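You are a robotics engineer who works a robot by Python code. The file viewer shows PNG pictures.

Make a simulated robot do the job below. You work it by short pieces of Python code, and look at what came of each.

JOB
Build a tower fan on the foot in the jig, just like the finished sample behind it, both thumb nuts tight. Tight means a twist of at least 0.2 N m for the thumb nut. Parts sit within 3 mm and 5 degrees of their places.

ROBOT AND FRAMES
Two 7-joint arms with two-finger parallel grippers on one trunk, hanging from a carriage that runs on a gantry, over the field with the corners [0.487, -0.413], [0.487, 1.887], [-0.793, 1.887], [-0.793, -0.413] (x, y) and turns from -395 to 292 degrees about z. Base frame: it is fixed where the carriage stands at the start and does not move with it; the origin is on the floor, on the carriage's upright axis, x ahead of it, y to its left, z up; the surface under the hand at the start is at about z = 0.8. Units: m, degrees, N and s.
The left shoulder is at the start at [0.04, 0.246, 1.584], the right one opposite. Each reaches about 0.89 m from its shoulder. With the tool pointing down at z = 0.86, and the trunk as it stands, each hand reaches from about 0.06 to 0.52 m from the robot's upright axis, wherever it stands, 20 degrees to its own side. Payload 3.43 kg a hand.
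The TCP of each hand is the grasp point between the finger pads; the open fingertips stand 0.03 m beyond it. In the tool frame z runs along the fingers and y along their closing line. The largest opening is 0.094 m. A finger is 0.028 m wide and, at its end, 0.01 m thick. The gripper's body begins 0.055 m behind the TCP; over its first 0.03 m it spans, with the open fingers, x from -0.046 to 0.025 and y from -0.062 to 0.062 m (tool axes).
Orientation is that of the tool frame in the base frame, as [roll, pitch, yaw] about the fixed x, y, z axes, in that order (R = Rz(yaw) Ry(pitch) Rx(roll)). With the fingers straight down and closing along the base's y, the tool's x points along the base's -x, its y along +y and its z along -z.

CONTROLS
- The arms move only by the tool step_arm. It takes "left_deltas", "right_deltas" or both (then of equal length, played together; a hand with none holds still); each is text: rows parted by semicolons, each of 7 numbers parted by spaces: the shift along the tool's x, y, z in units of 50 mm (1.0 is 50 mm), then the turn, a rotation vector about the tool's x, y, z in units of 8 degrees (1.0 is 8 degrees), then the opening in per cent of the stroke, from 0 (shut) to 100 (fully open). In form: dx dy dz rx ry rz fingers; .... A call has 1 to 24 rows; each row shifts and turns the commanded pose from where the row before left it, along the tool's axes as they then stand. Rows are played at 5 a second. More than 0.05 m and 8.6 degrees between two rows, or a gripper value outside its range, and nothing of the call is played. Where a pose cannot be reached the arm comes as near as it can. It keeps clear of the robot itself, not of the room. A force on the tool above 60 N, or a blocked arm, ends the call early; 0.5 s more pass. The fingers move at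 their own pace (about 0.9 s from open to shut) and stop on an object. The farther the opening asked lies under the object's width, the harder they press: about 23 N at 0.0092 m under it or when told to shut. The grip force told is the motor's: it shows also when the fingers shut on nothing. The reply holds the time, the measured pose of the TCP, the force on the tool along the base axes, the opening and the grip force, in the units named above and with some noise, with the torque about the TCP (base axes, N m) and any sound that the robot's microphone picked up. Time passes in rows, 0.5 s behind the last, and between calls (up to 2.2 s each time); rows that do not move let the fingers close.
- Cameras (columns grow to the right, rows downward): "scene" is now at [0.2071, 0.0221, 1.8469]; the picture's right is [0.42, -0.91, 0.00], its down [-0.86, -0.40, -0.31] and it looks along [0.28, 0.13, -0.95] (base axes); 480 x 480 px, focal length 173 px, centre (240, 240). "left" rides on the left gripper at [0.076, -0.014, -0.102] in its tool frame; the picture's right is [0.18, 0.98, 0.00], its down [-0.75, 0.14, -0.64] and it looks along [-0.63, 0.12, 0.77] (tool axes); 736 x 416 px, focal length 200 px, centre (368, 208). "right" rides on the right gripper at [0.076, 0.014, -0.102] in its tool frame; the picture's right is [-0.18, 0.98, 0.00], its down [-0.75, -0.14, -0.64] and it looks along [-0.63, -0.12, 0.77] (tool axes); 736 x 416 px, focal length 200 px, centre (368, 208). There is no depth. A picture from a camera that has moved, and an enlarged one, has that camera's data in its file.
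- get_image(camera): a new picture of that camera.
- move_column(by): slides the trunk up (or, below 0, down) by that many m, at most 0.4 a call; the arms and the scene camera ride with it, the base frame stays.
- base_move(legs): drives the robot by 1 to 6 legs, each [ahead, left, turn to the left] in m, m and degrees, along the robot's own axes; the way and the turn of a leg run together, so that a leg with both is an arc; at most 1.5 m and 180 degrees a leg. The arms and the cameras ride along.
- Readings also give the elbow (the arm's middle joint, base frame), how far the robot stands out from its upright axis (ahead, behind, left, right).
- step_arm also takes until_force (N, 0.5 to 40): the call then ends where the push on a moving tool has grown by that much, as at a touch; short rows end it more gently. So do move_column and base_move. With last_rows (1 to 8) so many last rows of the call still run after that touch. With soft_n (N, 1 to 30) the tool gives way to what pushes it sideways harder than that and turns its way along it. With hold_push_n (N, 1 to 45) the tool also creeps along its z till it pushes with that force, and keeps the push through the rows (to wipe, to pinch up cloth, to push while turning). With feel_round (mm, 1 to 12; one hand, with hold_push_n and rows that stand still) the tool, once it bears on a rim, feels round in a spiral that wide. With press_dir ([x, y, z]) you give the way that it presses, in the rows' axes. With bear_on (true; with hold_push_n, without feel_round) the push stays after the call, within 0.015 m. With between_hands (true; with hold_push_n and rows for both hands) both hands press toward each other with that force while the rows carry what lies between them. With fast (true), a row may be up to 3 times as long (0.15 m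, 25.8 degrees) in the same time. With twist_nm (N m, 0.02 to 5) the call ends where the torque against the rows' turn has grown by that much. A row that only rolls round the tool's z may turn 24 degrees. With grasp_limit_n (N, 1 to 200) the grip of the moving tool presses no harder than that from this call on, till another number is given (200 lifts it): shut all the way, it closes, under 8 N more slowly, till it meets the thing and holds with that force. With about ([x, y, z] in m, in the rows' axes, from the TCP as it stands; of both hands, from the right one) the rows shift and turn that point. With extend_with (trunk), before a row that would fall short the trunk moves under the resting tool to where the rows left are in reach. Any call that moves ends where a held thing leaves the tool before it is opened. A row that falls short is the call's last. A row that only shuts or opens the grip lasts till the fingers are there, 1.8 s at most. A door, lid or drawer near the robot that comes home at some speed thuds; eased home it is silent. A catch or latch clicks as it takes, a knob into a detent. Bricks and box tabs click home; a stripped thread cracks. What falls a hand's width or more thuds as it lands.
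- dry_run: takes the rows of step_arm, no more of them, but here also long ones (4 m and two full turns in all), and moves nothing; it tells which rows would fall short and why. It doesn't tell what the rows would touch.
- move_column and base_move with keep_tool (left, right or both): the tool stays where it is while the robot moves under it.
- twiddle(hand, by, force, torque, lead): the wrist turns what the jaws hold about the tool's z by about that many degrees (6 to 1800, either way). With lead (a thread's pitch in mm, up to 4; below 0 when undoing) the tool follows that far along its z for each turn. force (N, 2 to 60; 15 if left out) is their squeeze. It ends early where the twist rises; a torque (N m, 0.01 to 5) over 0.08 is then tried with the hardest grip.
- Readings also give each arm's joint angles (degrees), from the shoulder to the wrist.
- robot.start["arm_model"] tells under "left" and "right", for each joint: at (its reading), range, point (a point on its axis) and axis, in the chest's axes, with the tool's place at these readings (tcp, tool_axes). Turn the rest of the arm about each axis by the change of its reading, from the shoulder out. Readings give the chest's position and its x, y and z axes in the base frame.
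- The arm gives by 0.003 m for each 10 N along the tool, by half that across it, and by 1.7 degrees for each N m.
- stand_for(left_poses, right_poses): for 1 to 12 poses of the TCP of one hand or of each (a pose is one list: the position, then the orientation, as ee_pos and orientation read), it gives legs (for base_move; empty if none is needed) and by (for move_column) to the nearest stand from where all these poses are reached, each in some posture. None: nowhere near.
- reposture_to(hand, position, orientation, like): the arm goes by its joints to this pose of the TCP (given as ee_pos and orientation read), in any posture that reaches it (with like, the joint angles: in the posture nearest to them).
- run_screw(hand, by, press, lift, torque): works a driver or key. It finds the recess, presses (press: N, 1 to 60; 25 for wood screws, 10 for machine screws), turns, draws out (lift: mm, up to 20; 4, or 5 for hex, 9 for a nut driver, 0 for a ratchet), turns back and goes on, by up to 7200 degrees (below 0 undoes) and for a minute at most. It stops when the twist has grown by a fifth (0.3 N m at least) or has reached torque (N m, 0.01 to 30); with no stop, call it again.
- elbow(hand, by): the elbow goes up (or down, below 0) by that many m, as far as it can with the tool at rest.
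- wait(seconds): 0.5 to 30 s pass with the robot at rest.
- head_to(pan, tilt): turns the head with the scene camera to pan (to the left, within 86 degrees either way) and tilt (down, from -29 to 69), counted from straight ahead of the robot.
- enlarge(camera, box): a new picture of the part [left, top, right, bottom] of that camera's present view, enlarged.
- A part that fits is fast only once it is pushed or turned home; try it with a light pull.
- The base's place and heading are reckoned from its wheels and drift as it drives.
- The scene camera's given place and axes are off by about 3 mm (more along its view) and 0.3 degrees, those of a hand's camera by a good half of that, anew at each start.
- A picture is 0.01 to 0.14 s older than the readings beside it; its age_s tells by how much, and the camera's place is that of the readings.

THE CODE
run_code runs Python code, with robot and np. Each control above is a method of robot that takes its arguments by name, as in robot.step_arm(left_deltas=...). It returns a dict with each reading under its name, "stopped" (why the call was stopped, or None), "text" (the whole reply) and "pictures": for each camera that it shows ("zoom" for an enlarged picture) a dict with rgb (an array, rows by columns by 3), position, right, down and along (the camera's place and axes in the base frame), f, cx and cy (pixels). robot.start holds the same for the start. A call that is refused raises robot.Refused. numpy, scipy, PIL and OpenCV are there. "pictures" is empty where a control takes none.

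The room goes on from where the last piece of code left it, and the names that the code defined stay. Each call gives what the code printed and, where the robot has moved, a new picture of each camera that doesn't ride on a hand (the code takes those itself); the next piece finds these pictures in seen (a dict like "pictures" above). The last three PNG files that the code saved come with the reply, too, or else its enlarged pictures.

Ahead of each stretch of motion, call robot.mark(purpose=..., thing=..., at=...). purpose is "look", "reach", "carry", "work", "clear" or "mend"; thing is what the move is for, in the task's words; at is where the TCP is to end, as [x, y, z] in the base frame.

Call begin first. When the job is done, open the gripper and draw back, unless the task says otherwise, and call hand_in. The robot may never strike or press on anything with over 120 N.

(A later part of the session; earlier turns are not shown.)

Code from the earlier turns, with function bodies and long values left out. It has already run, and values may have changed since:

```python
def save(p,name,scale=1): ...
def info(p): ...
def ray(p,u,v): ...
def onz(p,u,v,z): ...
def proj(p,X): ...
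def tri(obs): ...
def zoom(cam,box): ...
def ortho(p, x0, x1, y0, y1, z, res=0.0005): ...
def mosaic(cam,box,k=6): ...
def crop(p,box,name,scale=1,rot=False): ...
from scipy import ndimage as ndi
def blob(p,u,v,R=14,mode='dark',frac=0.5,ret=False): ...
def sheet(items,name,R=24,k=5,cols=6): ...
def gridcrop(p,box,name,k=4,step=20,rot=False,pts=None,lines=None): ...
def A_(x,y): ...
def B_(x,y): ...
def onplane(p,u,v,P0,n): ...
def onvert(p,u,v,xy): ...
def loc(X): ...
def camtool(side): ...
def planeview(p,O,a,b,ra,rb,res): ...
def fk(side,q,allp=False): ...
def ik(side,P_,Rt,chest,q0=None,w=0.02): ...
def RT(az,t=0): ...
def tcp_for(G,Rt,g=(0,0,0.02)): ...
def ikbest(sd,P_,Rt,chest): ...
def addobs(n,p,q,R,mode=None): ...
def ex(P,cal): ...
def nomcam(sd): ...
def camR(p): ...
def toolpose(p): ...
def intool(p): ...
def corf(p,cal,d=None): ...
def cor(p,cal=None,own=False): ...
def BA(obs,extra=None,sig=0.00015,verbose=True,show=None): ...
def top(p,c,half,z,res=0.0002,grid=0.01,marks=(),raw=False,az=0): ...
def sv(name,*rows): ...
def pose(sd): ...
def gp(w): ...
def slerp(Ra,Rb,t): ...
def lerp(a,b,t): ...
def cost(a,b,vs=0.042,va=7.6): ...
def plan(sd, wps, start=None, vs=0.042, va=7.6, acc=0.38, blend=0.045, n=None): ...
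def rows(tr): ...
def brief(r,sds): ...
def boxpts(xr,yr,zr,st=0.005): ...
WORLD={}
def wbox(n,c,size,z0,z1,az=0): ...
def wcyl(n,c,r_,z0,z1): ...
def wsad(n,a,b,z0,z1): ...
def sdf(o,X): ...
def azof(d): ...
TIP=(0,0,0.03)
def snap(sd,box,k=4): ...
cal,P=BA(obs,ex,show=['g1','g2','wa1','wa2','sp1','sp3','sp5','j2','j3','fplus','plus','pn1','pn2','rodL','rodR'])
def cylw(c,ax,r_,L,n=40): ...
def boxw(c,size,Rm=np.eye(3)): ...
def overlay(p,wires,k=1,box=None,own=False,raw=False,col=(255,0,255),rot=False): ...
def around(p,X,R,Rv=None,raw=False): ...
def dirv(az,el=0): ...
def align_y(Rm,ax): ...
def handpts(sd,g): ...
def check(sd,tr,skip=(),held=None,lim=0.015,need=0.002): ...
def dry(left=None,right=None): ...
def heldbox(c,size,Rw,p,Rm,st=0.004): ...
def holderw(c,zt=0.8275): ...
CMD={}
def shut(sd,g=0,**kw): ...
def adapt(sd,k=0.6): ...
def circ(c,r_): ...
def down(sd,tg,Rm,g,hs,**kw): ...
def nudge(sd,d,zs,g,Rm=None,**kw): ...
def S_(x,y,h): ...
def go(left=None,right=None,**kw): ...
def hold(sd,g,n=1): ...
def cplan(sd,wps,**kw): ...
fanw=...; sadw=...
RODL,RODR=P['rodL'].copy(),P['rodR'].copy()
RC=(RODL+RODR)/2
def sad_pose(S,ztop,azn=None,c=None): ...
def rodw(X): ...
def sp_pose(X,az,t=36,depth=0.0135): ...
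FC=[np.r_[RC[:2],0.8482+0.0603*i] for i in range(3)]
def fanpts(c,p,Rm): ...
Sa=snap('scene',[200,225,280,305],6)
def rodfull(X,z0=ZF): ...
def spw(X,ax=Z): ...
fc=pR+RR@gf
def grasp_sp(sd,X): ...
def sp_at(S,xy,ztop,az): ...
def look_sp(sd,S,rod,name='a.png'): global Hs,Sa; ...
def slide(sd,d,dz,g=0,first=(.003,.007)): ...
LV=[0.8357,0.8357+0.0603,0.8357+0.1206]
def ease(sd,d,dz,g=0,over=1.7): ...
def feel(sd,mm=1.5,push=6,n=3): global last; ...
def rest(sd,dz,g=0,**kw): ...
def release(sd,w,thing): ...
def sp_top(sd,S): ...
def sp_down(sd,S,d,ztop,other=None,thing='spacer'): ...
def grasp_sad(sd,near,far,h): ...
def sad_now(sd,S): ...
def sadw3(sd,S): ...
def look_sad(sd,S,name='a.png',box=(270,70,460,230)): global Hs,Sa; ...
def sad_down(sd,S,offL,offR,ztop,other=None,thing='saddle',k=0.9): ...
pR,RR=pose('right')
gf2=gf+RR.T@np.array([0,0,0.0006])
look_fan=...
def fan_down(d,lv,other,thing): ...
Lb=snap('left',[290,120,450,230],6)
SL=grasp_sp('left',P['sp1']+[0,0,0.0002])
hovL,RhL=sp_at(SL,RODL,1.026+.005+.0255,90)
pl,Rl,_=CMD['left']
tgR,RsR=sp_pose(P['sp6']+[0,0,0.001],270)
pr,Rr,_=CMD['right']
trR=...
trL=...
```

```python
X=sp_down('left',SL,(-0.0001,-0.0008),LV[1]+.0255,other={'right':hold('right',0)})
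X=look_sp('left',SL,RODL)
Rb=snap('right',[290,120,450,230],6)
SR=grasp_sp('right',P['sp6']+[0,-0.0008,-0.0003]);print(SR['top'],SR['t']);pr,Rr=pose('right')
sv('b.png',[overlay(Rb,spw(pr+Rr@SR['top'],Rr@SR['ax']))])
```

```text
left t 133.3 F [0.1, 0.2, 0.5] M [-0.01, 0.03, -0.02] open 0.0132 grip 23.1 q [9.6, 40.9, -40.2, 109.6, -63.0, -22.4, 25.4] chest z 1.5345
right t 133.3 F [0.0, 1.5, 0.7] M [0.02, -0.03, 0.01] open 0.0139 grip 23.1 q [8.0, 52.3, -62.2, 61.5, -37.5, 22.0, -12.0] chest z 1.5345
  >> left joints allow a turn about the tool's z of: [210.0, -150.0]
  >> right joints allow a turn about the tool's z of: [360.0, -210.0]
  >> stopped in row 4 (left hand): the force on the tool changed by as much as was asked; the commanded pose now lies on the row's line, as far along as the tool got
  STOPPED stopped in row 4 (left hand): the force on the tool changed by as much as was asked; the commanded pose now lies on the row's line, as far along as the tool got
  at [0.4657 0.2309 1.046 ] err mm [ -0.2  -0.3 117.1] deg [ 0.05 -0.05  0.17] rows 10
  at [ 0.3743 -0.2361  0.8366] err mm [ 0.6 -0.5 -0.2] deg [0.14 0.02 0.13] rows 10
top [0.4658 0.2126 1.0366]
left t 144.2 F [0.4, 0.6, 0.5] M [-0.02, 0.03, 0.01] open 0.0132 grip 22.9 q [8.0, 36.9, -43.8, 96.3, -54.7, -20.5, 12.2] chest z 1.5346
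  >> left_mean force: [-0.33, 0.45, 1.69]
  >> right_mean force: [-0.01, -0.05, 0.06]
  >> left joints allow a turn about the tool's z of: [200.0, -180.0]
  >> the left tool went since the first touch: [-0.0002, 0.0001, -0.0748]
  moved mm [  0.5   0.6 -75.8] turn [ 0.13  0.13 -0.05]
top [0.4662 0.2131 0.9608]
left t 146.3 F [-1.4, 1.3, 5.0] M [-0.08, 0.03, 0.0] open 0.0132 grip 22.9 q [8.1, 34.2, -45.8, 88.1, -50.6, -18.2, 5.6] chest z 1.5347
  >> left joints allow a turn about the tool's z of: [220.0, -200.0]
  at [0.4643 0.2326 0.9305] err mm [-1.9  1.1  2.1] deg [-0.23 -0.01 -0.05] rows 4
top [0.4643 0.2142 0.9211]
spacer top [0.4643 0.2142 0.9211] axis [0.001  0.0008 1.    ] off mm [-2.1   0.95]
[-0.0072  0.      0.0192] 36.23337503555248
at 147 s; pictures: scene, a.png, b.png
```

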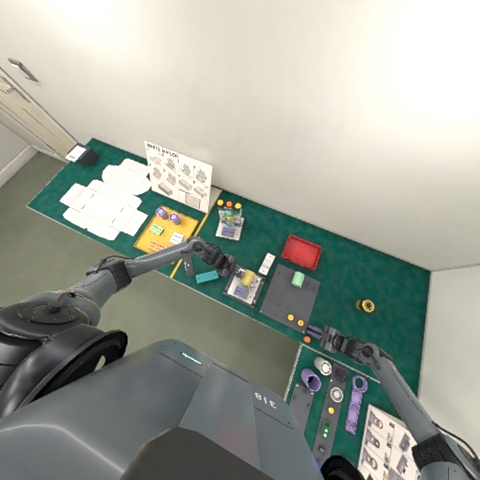

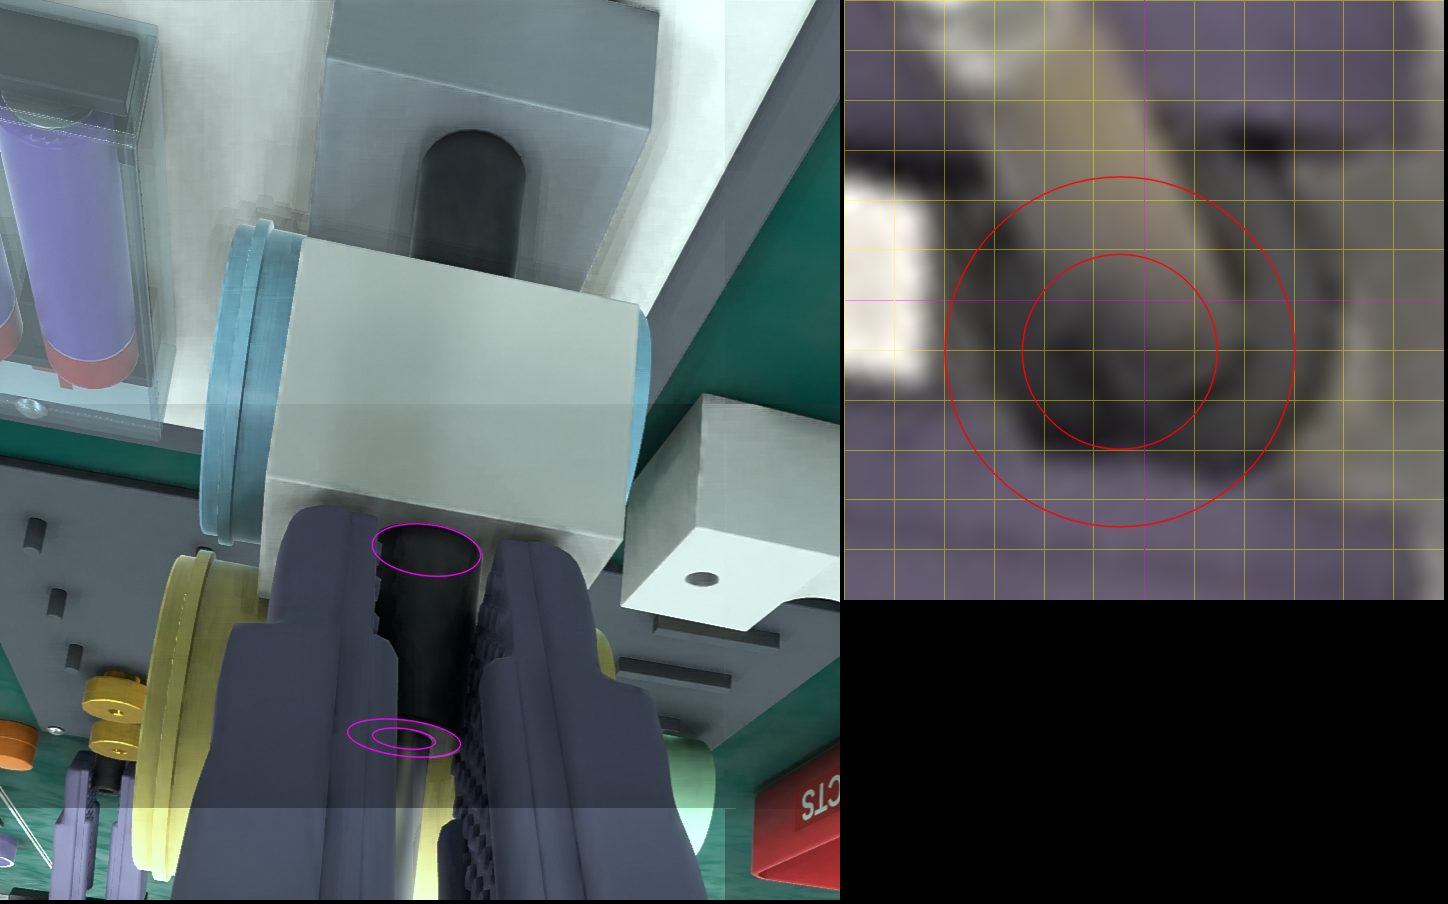

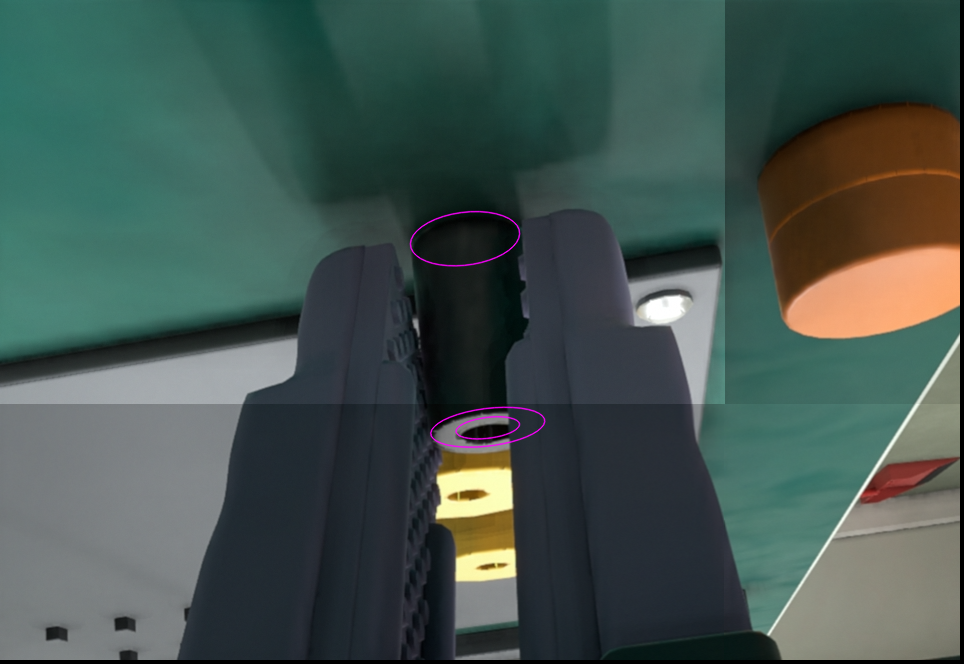

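```python
def release(sd,w,thing,lift=0):
    p,Rm=pose(sd);c=CMD[sd]
    if not lift: CMD[sd]=(0.5*(c[0]+p),c[1],c[2])
    c=CMD[sd];robot.mark(purpose='clear',thing=thing,at=c[0].round(3).tolist())
    return go(**{sd:[c,(c[0]+[0,0,lift],c[1],gp(w))]+([(c[0]+[0,0,lift],c[1],gp(w))] if lift else [])},quiet=True)
r=release('left',0.030,'spacer',lift=0.0025);wcyl('spL0',RODL,.007,.83,.922);del WORLD['sp6']
print(pose('left')[0],CMD['left'][0])
hovR,RhR=sp_at(SR,RODR,1.026+.007+.0255,270);pr,Rr,_=CMD['right']
tgL,RsL=sp_pose(P['sp4']+[0,0,0.001],135);pl,Rl,_=CMD['left']
trL=cplan('left',[(pl+[0,0.04,0.025],Rl,None,0.02),((0.35,0.245,0.95),slerp(Rl,RsL,0.5),None,0.05),(tgL+[0,0,0.06],RsL,gp(0.028),0.035),(tgL,RsL,gp(0.028))])
trR=cplan('right',[(pr+[0,0,0.07],Rr,0,0.04),(hovR+[-0.02,-0.06,0.03],RhR,0,0.05),(hovR+[0,0,0.014],RhR,0,0.012),(hovR,RhR,0)],vs=0.038,n=len(trL)-1)
ok=all([check('left',trL,skip=[('finger','tower')]),check('right',trR,held=SR['pts']),dry(trL,trR)])
```

```text
[0.465  0.2316 0.932 ] [0.4662 0.2315 0.931 ]
left 12 rows; near: finger-table 5mm@12, finger-jig 5mm@12, finger-sp4 7mm@11, finger-spL0 8mm@0, finger-fan0 10mm@0, body-rodL 10mm@0, finger-rodL 12mm@1
right 16 rows; near: finger-table 4mm@0, held-rodR 8mm@16, held-plate 10mm@1, finger-plate 13mm@0, held-table 14mm@1, finger-rodR 15mm@16
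every row is in reach
at 147 s; pictures: scene
```

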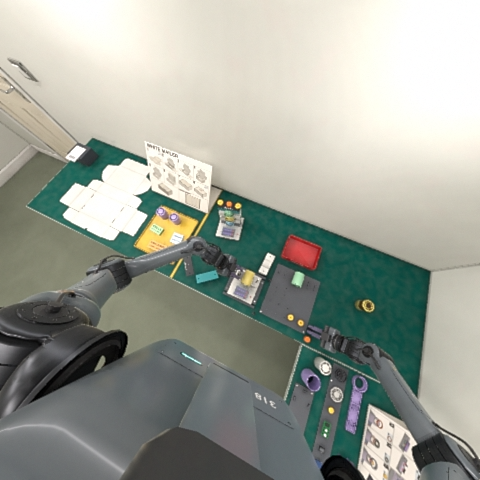

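```python
trL=cplan('left',[(pl+[0,0.04,0.025],Rl,None,0.02),((0.35,0.245,0.95),slerp(Rl,RsL,0.5),None,0.05),(tgL+[0,0,0.06],RsL,gp(0.028),0.035),(tgL,RsL,gp(0.028))],n=len(trR)-1)
robot.mark(purpose='carry',thing='spacer to the right rod (right hand); left hand reaches for a spacer',at=hovR.round(3).tolist())
r=go(left=trL,right=trR)
X=look_sp('right',SR,RODR)
Lb=snap('left',[290,120,450,230],6);sv('b.png',[overlay(Lb,spw(P['sp4']))])
```

```text
left t 151.0 F [-0.1, 0.8, 0.2] M [-0.01, -0.02, 0.03] open 0.0281 grip 0.1 q [-21.3, 8.5, -53.9, 76.9, 15.3, -19.9, -6.1] chest z 1.5346
right t 151.0 F [-0.8, 0.1, 0.2] M [-0.01, -0.01, 0.0] open 0.0139 grip 23.2 q [22.8, 37.1, -56.4, 111.4, -59.0, -25.8, 37.4] chest z 1.5346
  >> left joints allow a turn about the tool's z of: [250.0, -80.0]
  >> right joints allow a turn about the tool's z of: [140.0, -220.0]
  at [0.3109 0.0787 0.8406] err mm [-1.2  0.4  3.2] deg [-0.13  0.18 -0.52] rows 16
  at [0.4655 0.1041 1.0713] err mm [-1.  -0.2  1.6] deg [-0.09  0.16  0.16] rows 16
spacer top [0.4654 0.1212 1.0601] axis [0.0027 0.0016 1.    ] off mm [-1.13 -0.21]
at 151 s; pictures: scene, a.png, b.png
```

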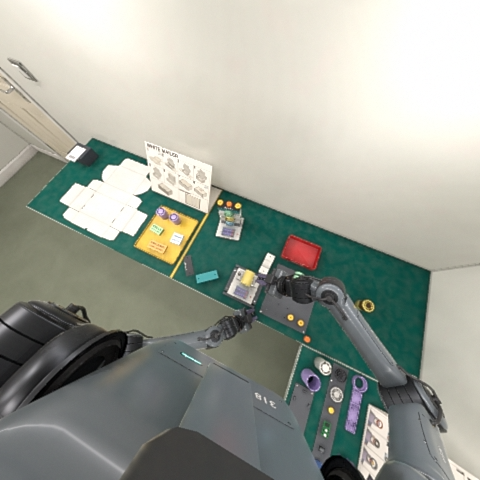

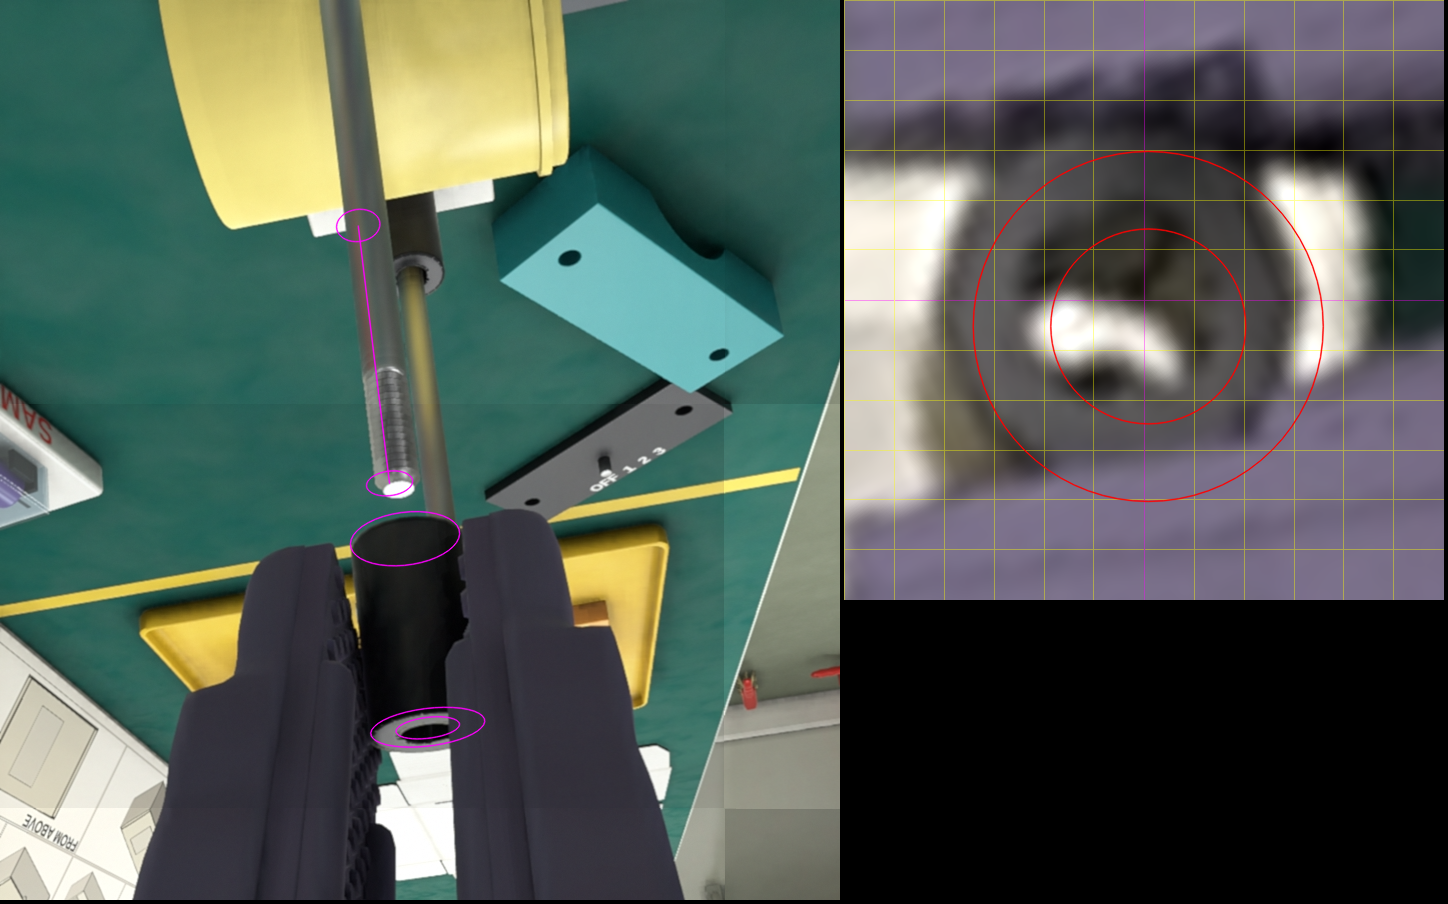

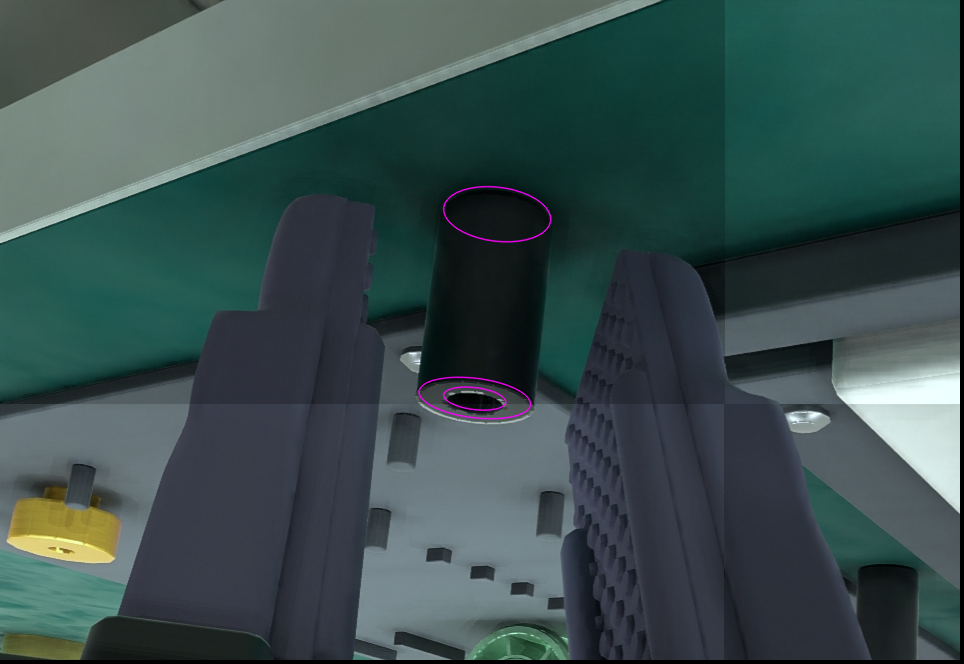

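```python
def rest(sd,dz,g=0,**kw):
    c=CMD[sd];p,_=pose(sd);b=np.r_[c[0][:2],p[2]]
    hs=list(np.linspace(0,dz-0.004,int(dz/0.025)+2)[1:])+[dz-0.001,dz+0.003]
    return go(**{sd:[c]+[(b+[0,0,-h],c[1],g) for h in hs]},until_force=kw.get('until_force',5))
c=CMD['left'];b=c[0]+[0.0006,0.0002,-0.0028];trL=[c,(b,c[1],c[2]),(b,c[1],c[2]),(b,c[1],0)]
X=sp_down('right',SR,(0.0001,-0.0010),LV[1]+.0255,other={'left':trL})
X=look_sp('right',SR,RODR)
Lb=snap('left',[290,120,450,230],6)
SL=grasp_sp('left',P['sp4']+[0,0,0.0004]);print(SL['top'],SL['t']);pl,Rl=pose('left')
sv('b.png',[overlay(Lb,spw(pl+Rl@SL['top'],Rl@SL['ax']))])
```

```text
left t 157.8 F [0.0, -0.1, 0.0] M [0.01, -0.01, -0.03] open 0.0138 grip 23.5 q [-21.0, 8.2, -53.8, 75.8, 15.0, -19.4, -5.9] chest z 1.5346
right t 157.8 F [0.1, -0.3, 0.8] M [-0.03, 0.02, 0.02] open 0.0139 grip 22.8 q [17.7, 30.4, -61.9, 86.8, -42.8, -19.0, 14.1] chest z 1.5346
  >> left joints allow a turn about the tool's z of: [250.0, -80.0]
  >> right joints allow a turn about the tool's z of: [200.0, -230.0]
  >> stopped in row 10 (right hand): the force on the tool changed by as much as was asked; the commanded pose now lies on the row's line, as far along as the tool got
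  STOPPED stopped in row 10 (right hand): the force on the tool changed by as much as was asked; the commanded pose now lies on the row's line, as far along as the tool got
  at [0.3103 0.0792 0.8345] err mm [-2.   0.6 -1.2] deg [-0.    0.18 -0.24] rows 10
  at [0.4665 0.1035 0.9322] err mm [0.3 0.3 1.5] deg [0.12 0.05 0.01] rows 10
top [0.4665 0.1206 0.921 ]
spacer top [0.4665 0.1206 0.921 ] axis [ 0.0018 -0.0015  1.    ] off mm [-0.03 -0.7 ]
[-0.0109  0.      0.0184] 35.865124645206485
at 158 s; pictures: scene, a.png, b.png
```

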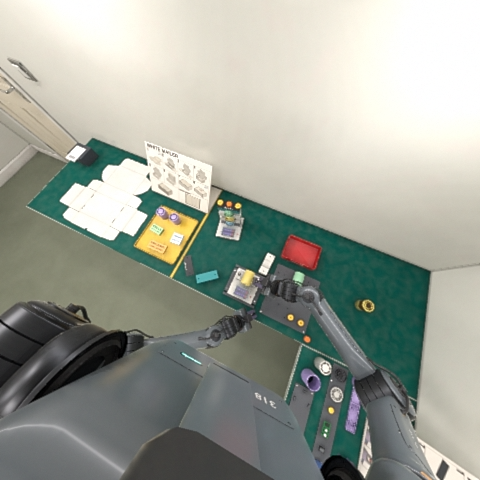

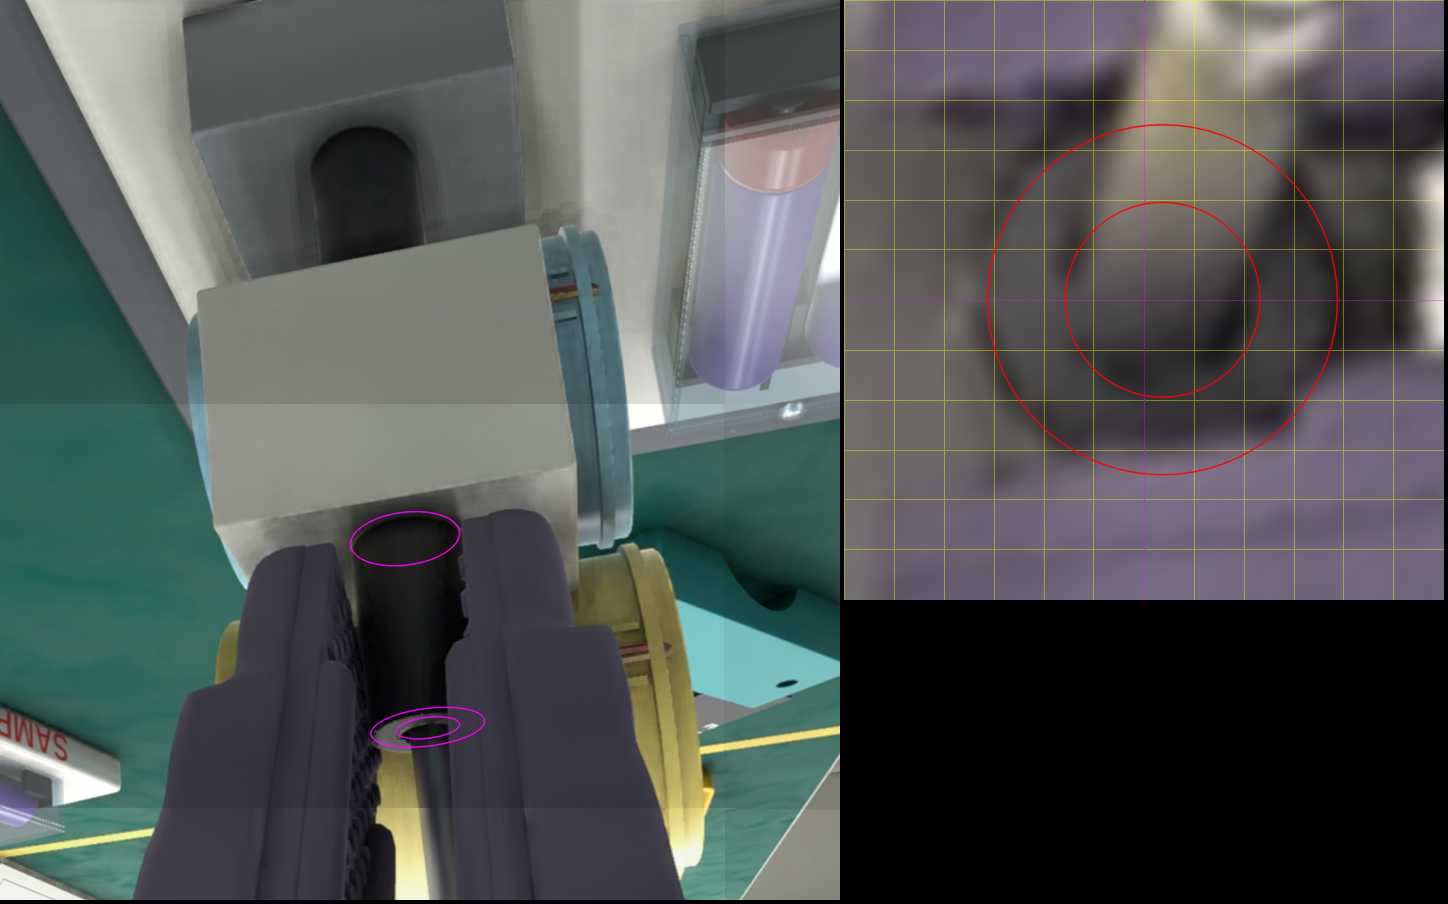

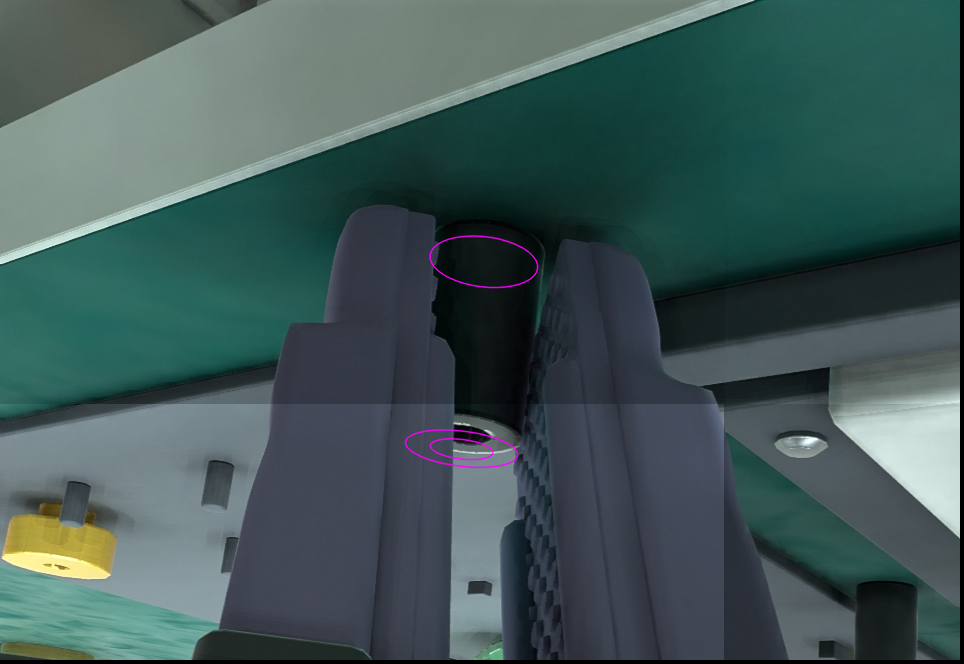

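```python
SL['pts']=SL['pts']+np.array([-0.0085,0,0.0184])-SL['top'];SL['top']=np.array([-0.0085,0,0.0184]);del WORLD['sp4']
r=release('right',0.030,'spacer');wcyl('spR0',RODR,.007,.83,.922)
ea=(P['wa2']-P['wa1']);ea/=np.linalg.norm(ea);ma=(P['wa1']+P['wa2'])/2
RwR=RT(azof(-ea),6);tgR=tcp_for(ma+ea*0.034-[0,0,0.0105],RwR,TIP);pr,Rr,_=CMD['right']
trR=cplan('right',[(pr+[0,-0.04,0.025],Rr,None,0.02),((0.60,0.035,0.965),slerp(Rr,RwR,0.65),gp(0.06),0.04),(tgR+[0,0,0.06],RwR,gp(0.062),0.035),(tgR,RwR,gp(0.062))])
wait,RhL=sp_at(SL,RODL+[0,0.115,0],1.068,90);pl,Rl,_=CMD['left']
trL=cplan('left',[(pl+[0,0,0.08],Rl,0,0.05),((0.36,0.28,1.03),slerp(Rl,RhL,0.7),0,0.08),(wait,RhL,0)],n=len(trR)-1)
ok=all([check('left',trL,held=SL['pts']),check('right',trR,skip=[('finger','tower')]),dry(trL,trR)])
```

```text
left 17 rows; near: finger-table 3mm@0, finger-jig 7mm@0, held-table 12mm@1
right 17 rows; near: finger-spR0 8mm@0, finger-wA 9mm@16, finger-fan0 9mm@0, body-rodR 11mm@0, finger-rodR 12mm@0
every row is in reach
at 159 s; pictures: scene
```

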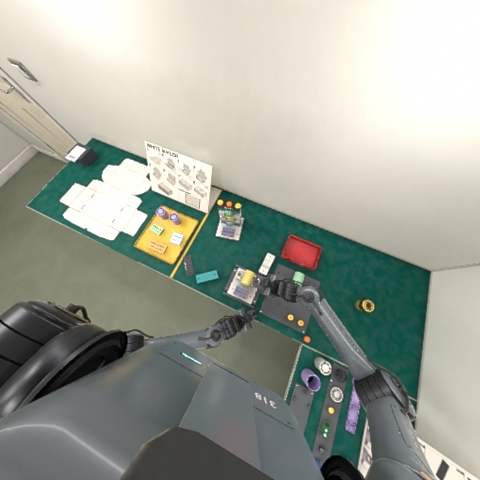

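```python
robot.mark(purpose='reach',thing='second white saddle (right hand); left hand brings a spacer to the tower',at=tgR.round(3).tolist())
r=go(left=trL,right=trR)
Rb=snap('right',[250,0,490,230],5);sv('a.png',[overlay(Rb,sadw(P['wa1'],P['wa2'],.0335))])
```

```text
left t 162.7 F [0.4, -0.4, -0.6] M [0.01, 0.02, -0.02] open 0.0138 grip 22.9 q [5.1, 57.2, -30.9, 113.1, -64.3, -7.0, 23.4] chest z 1.5346
right t 162.7 F [-0.4, 0.0, 0.0] M [0.0, 0.0, 0.03] open 0.0621 grip 0.1 q [29.9, -2.7, -50.1, 36.1, -26.7, -51.0, 72.2] chest z 1.5346
  >> left joints allow a turn about the tool's z of: [200.0, -150.0]
  >> right joints allow a turn about the tool's z of: [90.0, -330.0]
  at [0.4686 0.3454 1.077 ] err mm [ 2.3 -0.6 -0.9] deg [-0.06  0.24 -0.15] rows 17
  at [0.6198 0.102  0.853 ] err mm [-1.1  2.2 -0.1] deg [0.12 0.06 0.18] rows 17
at 163 s; pictures: scene, a.png
```

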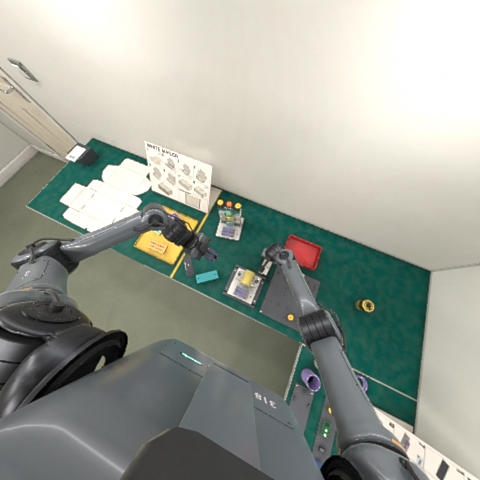

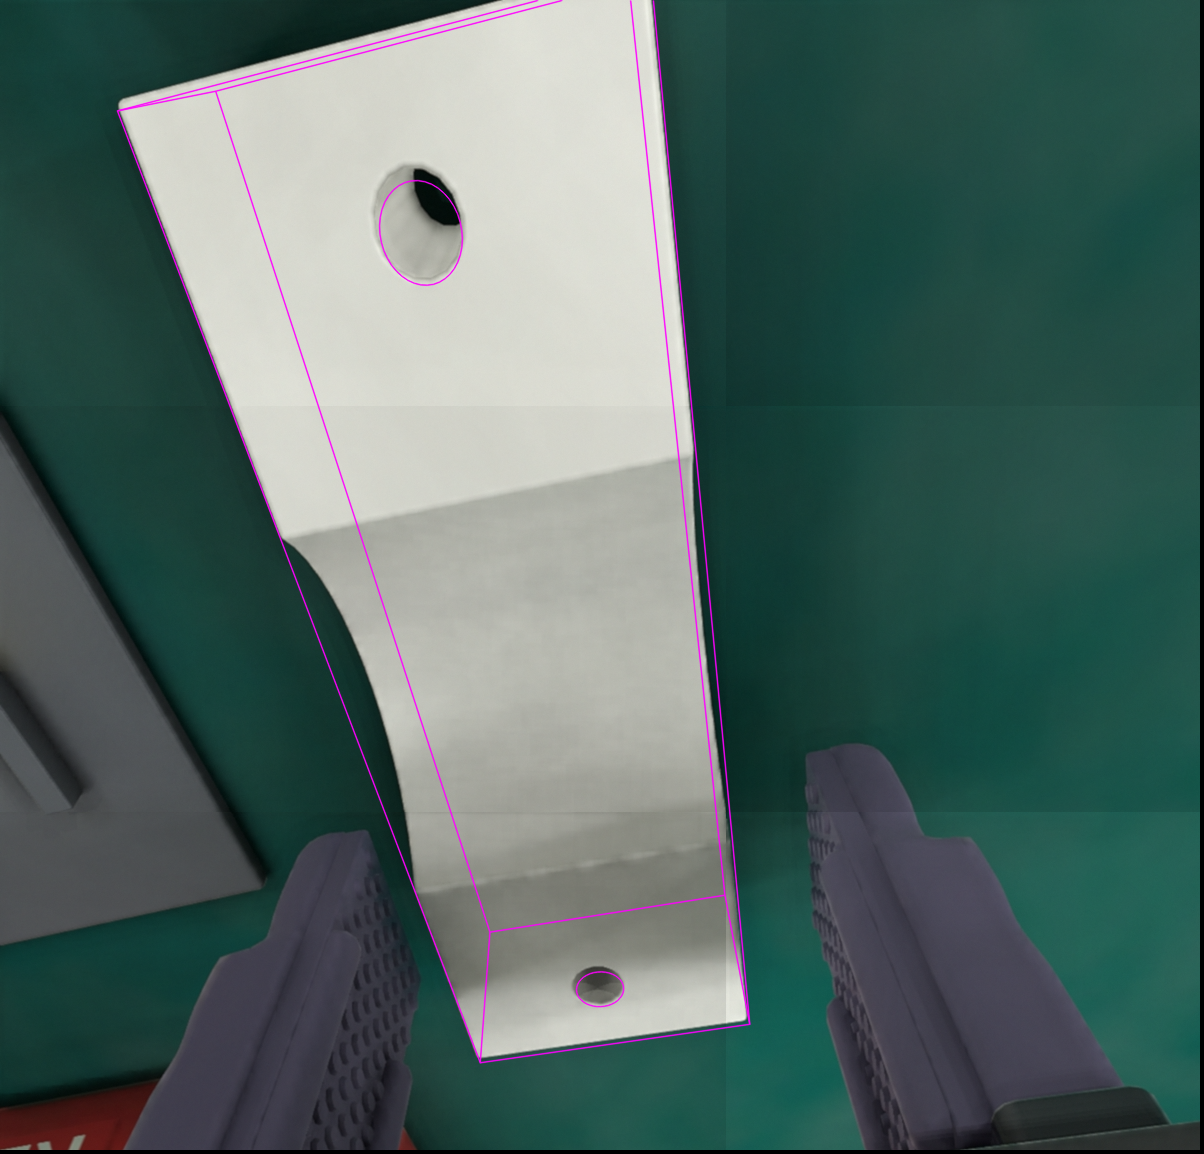

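```python
c=CMD['right'];b=c[0]+[0,-0.0015,0]
r=go(right=[c,(b,c[1],c[2]),(b,c[1],gp(0.052)),(b,c[1],0),(b,c[1],0)])
Rb=snap('right',[250,0,490,230],5)
def ellfit(p,X,rad,z,raw=False):
    # centre of a round hole, found in a top view of the plane z
    im=top(p,X,rad*2.2,z,res=0.00005,grid=0,raw=raw).astype(float).mean(2);n=im.shape[0]
    yy,xx=np.mgrid[0:n,0:n];best=None;gy,gx=np.gradient(ndi.gaussian_filter(im,2.0))
    t=np.linspace(0,2*np.pi,90,endpoint=False)
    for rr in np.arange(rad*0.85,rad*1.16,0.0001)/0.00005:
        for dx in np.arange(-50,51,2):
            for dy in np.arange(-50,51,2):
                px=np.clip((n/2+dx+rr*np.cos(t)).astype(int),0,n-1);py=np.clip((n/2+dy+rr*np.sin(t)).astype(int),0,n-1)
                s=np.mean(np.sqrt(np.abs(gx[py,px]*np.cos(t)+gy[py,px]*np.sin(t))))
                if best is None or s>best[0]: best=(s,dx,dy,rr)
    s,dx,dy,rr=best;return np.array([X[0]-dy*0.00005,X[1]-dx*0.00005,z]),rr*0.00005
h1,r1=ellfit(Rb,P['wa1'],.004,P['wa1'][2]);h2,r2=ellfit(Rb,P['wa2'],.004,P['wa2'][2]);print(h1,r1,h2,r2,np.linalg.norm(h1-h2))
SW=grasp_sad('right',h2,h1,0.0335);pr,Rr=pose('right');print(Rr.T@(h1-pr),Rr.T@(h2-pr),SW['far'],SW['near'])
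sv('a.png',[overlay(Rb,sadw3('right',SW))])
```

```text
right t 164.1 F [0.6, -0.7, 1.0] M [-0.02, 0.05, 0.04] open 0.0435 grip 23.5 q [29.7, -2.3, -50.0, 36.6, -26.9, -51.1, 72.3] chest z 1.5346
  >> left_mean force: [-0.22, -0.14, -0.02]
  >> right_mean force: [-0.05, -0.01, -0.24]
  >> right joints allow a turn about the tool's z of: [90.0, -330.0]
  at [0.6203 0.0998 0.8526] err mm [-0.2  0.7 -0.4] deg [0.1  0.07 0.16] rows 4
[0.5446 0.1036 0.8337] 0.003899999999999999 [0.6358 0.0993 0.8337] 0.0037999999999999996 0.09128009439932881
[ 0.0773 -0.      0.011 ] [-0.0135  0.0003  0.0204] [0.0776 0.     0.011 ] [-0.0139  0.      0.0204]
at 164 s; pictures: scene, a.png
```

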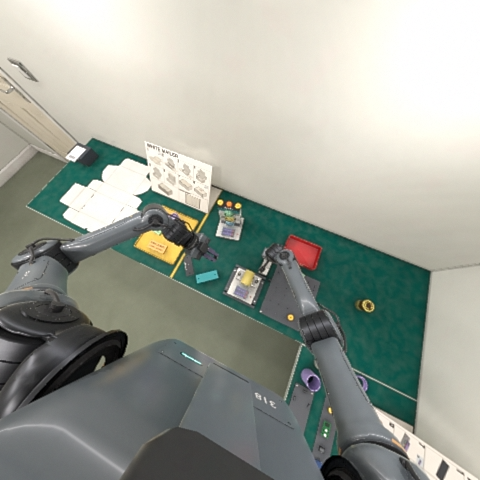

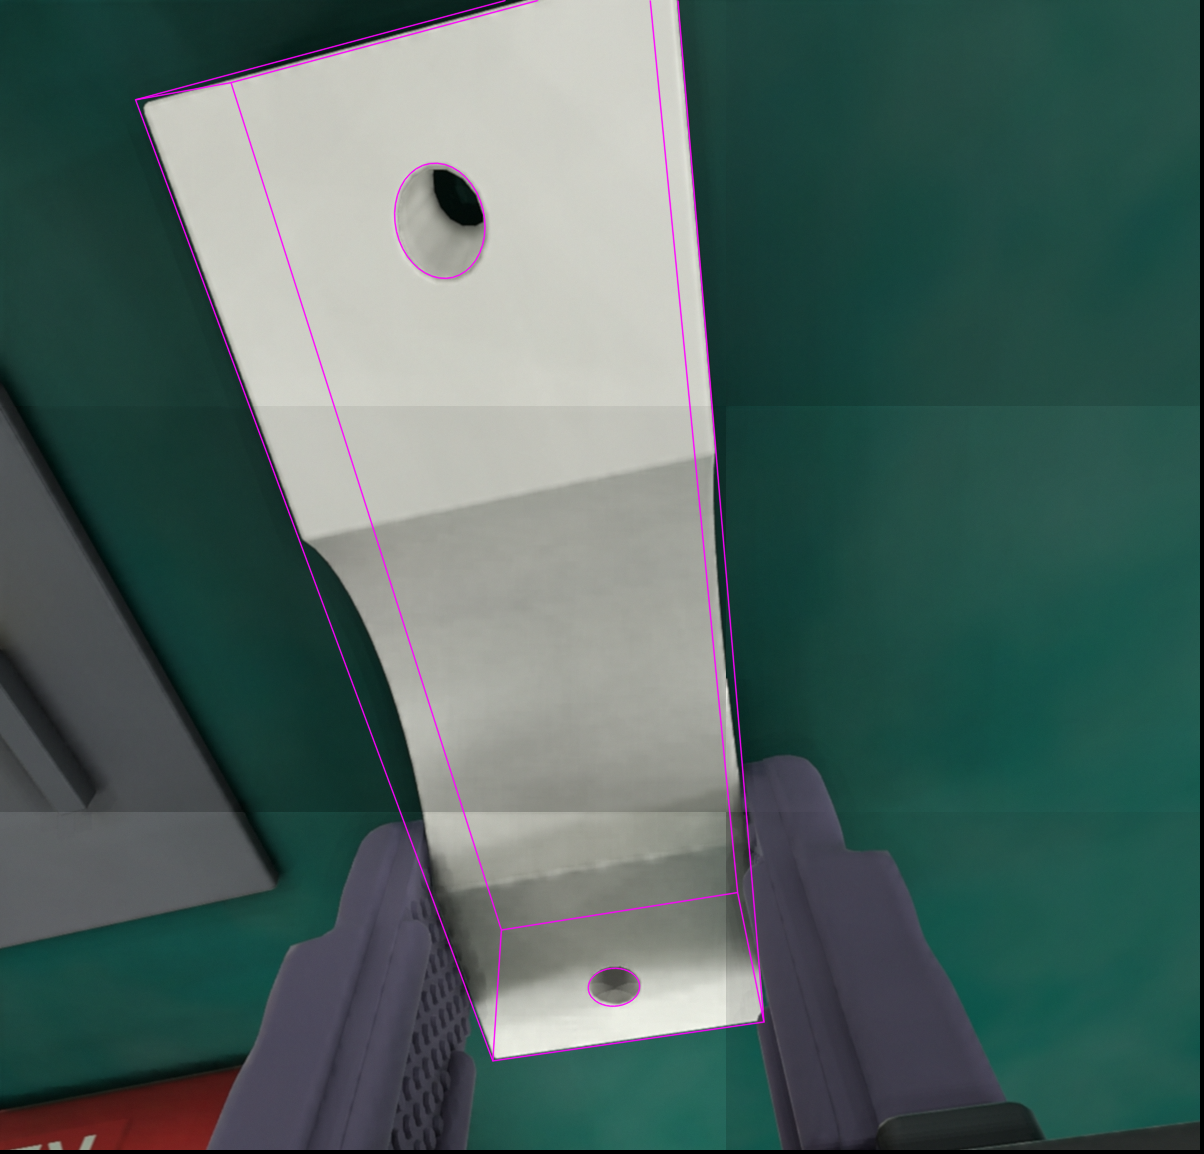

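```python
dd=np.array([-0.0003,0,0.00095])
for k in ('near','far','pts'): SW[k]=SW[k]+dd
del WORLD['wA']
hov,Rh=sad_pose(SW,1.026+0.008+SW['h']);pr,Rr,_=CMD['right']
trR=cplan('right',[(pr+[0,0,0.07],Rr,0,0.04),((0.56,0.175,1.115),slerp(Rr,Rh,0.8),0,0.06),(hov+[0,0,0.02],Rh,0,0.016),(hov,Rh,0)])
if all([check('right',trR,held=SW['pts'],need=0.006),dry(right=trR)]):
    robot.mark(purpose='carry',thing='second white saddle over the rods',at=hov.round(3).tolist())
    r=go(right=trR)
    l_,r_=look_sad('right',SW,box=(230,0,520,230))
    Lb=snap('left',[290,90,450,260],6);sv('b.png',[overlay(Lb,sadw3('right',SW)+rodw(RODL)+rodw(RODR))]);sv('c.png',[overlay(Sa,sadw3('right',SW),2)])
```

```text
right 17 rows; near: held-rodL 8mm@17, held-rodR 8mm@17, held-jig 13mm@1, held-table 15mm@1
every row is in reach
right t 168.9 F [0.0, 1.5, -1.1] M [0.04, 0.01, -0.04] open 0.0435 grip 22.5 q [73.5, 3.1, -106.8, 98.6, -68.4, -19.0, 93.4] chest z 1.5349
  >> right joints allow a turn about the tool's z of: [80.0, -290.0]
  at [0.4661 0.1969 1.0885] err mm [-0.3 -0.1  1.2] deg [ 0.29  0.3  -0.12] rows 17
holes [0.466  0.2133 1.0688] [0.4659 0.1213 1.0683] off [-0.34  0.07] [-0.53 -0.04] up [ 0.0053 -0.0051  1.    ]
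at 169 s; pictures: scene, b.png, c.png
```

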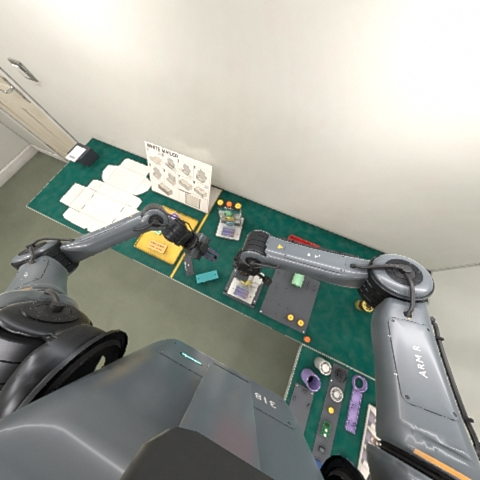

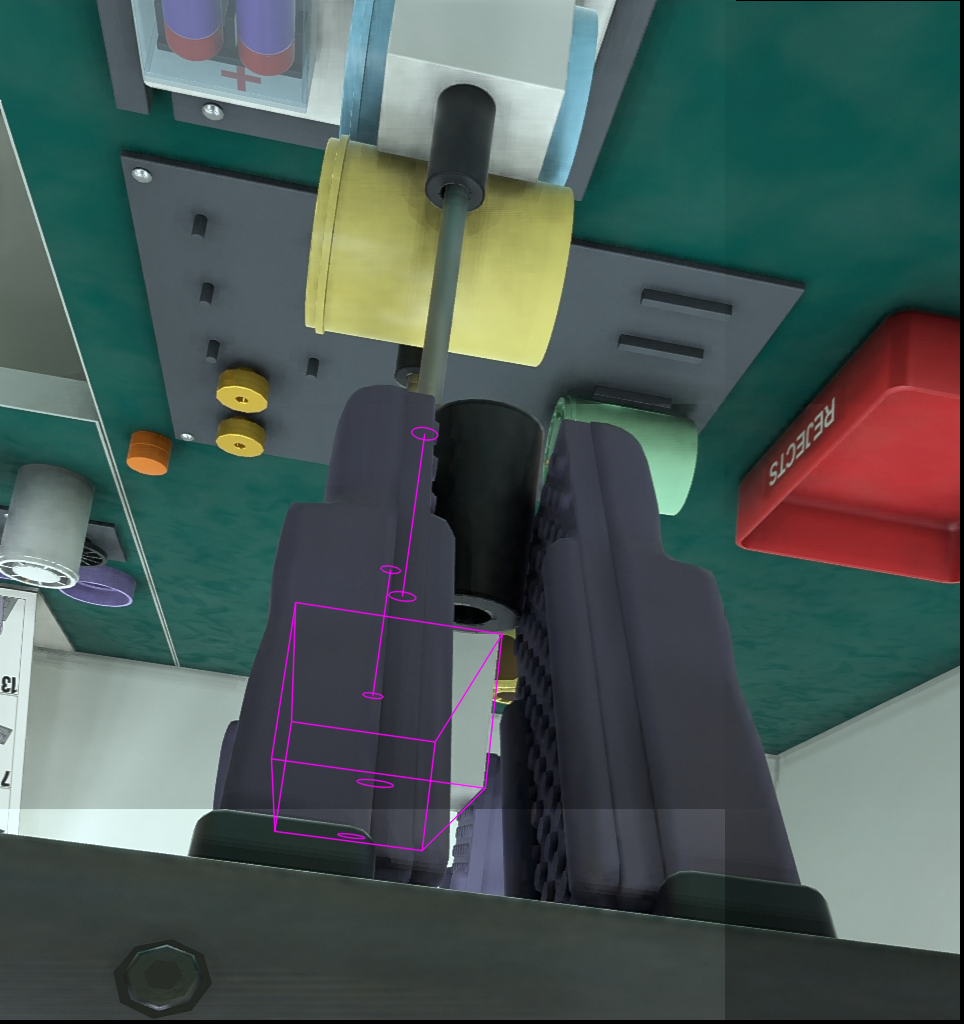

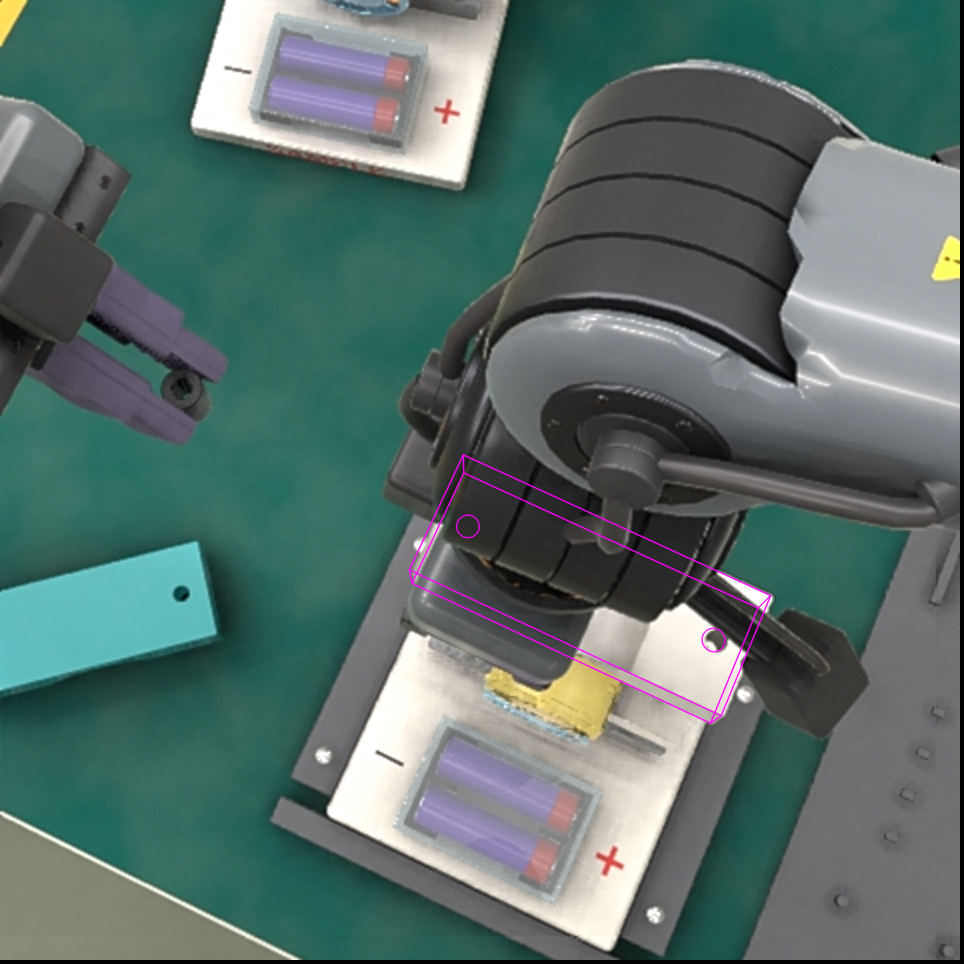

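```python
w=sadw3('right',SW)+sum([circ(P[n],.004) for n in ('j2','j3','j4','js','fplus','t1','t2')],[])
sv('a.png',[overlay(Hs,w,0.75)]);sv('b.png',[top(Sa,RODR,0.012,r_[2],res=0.00004,grid=0.002,marks=[(*r_[:2],.0039)])])
```

```text
at 169 s; pictures: a.png, b.png
```

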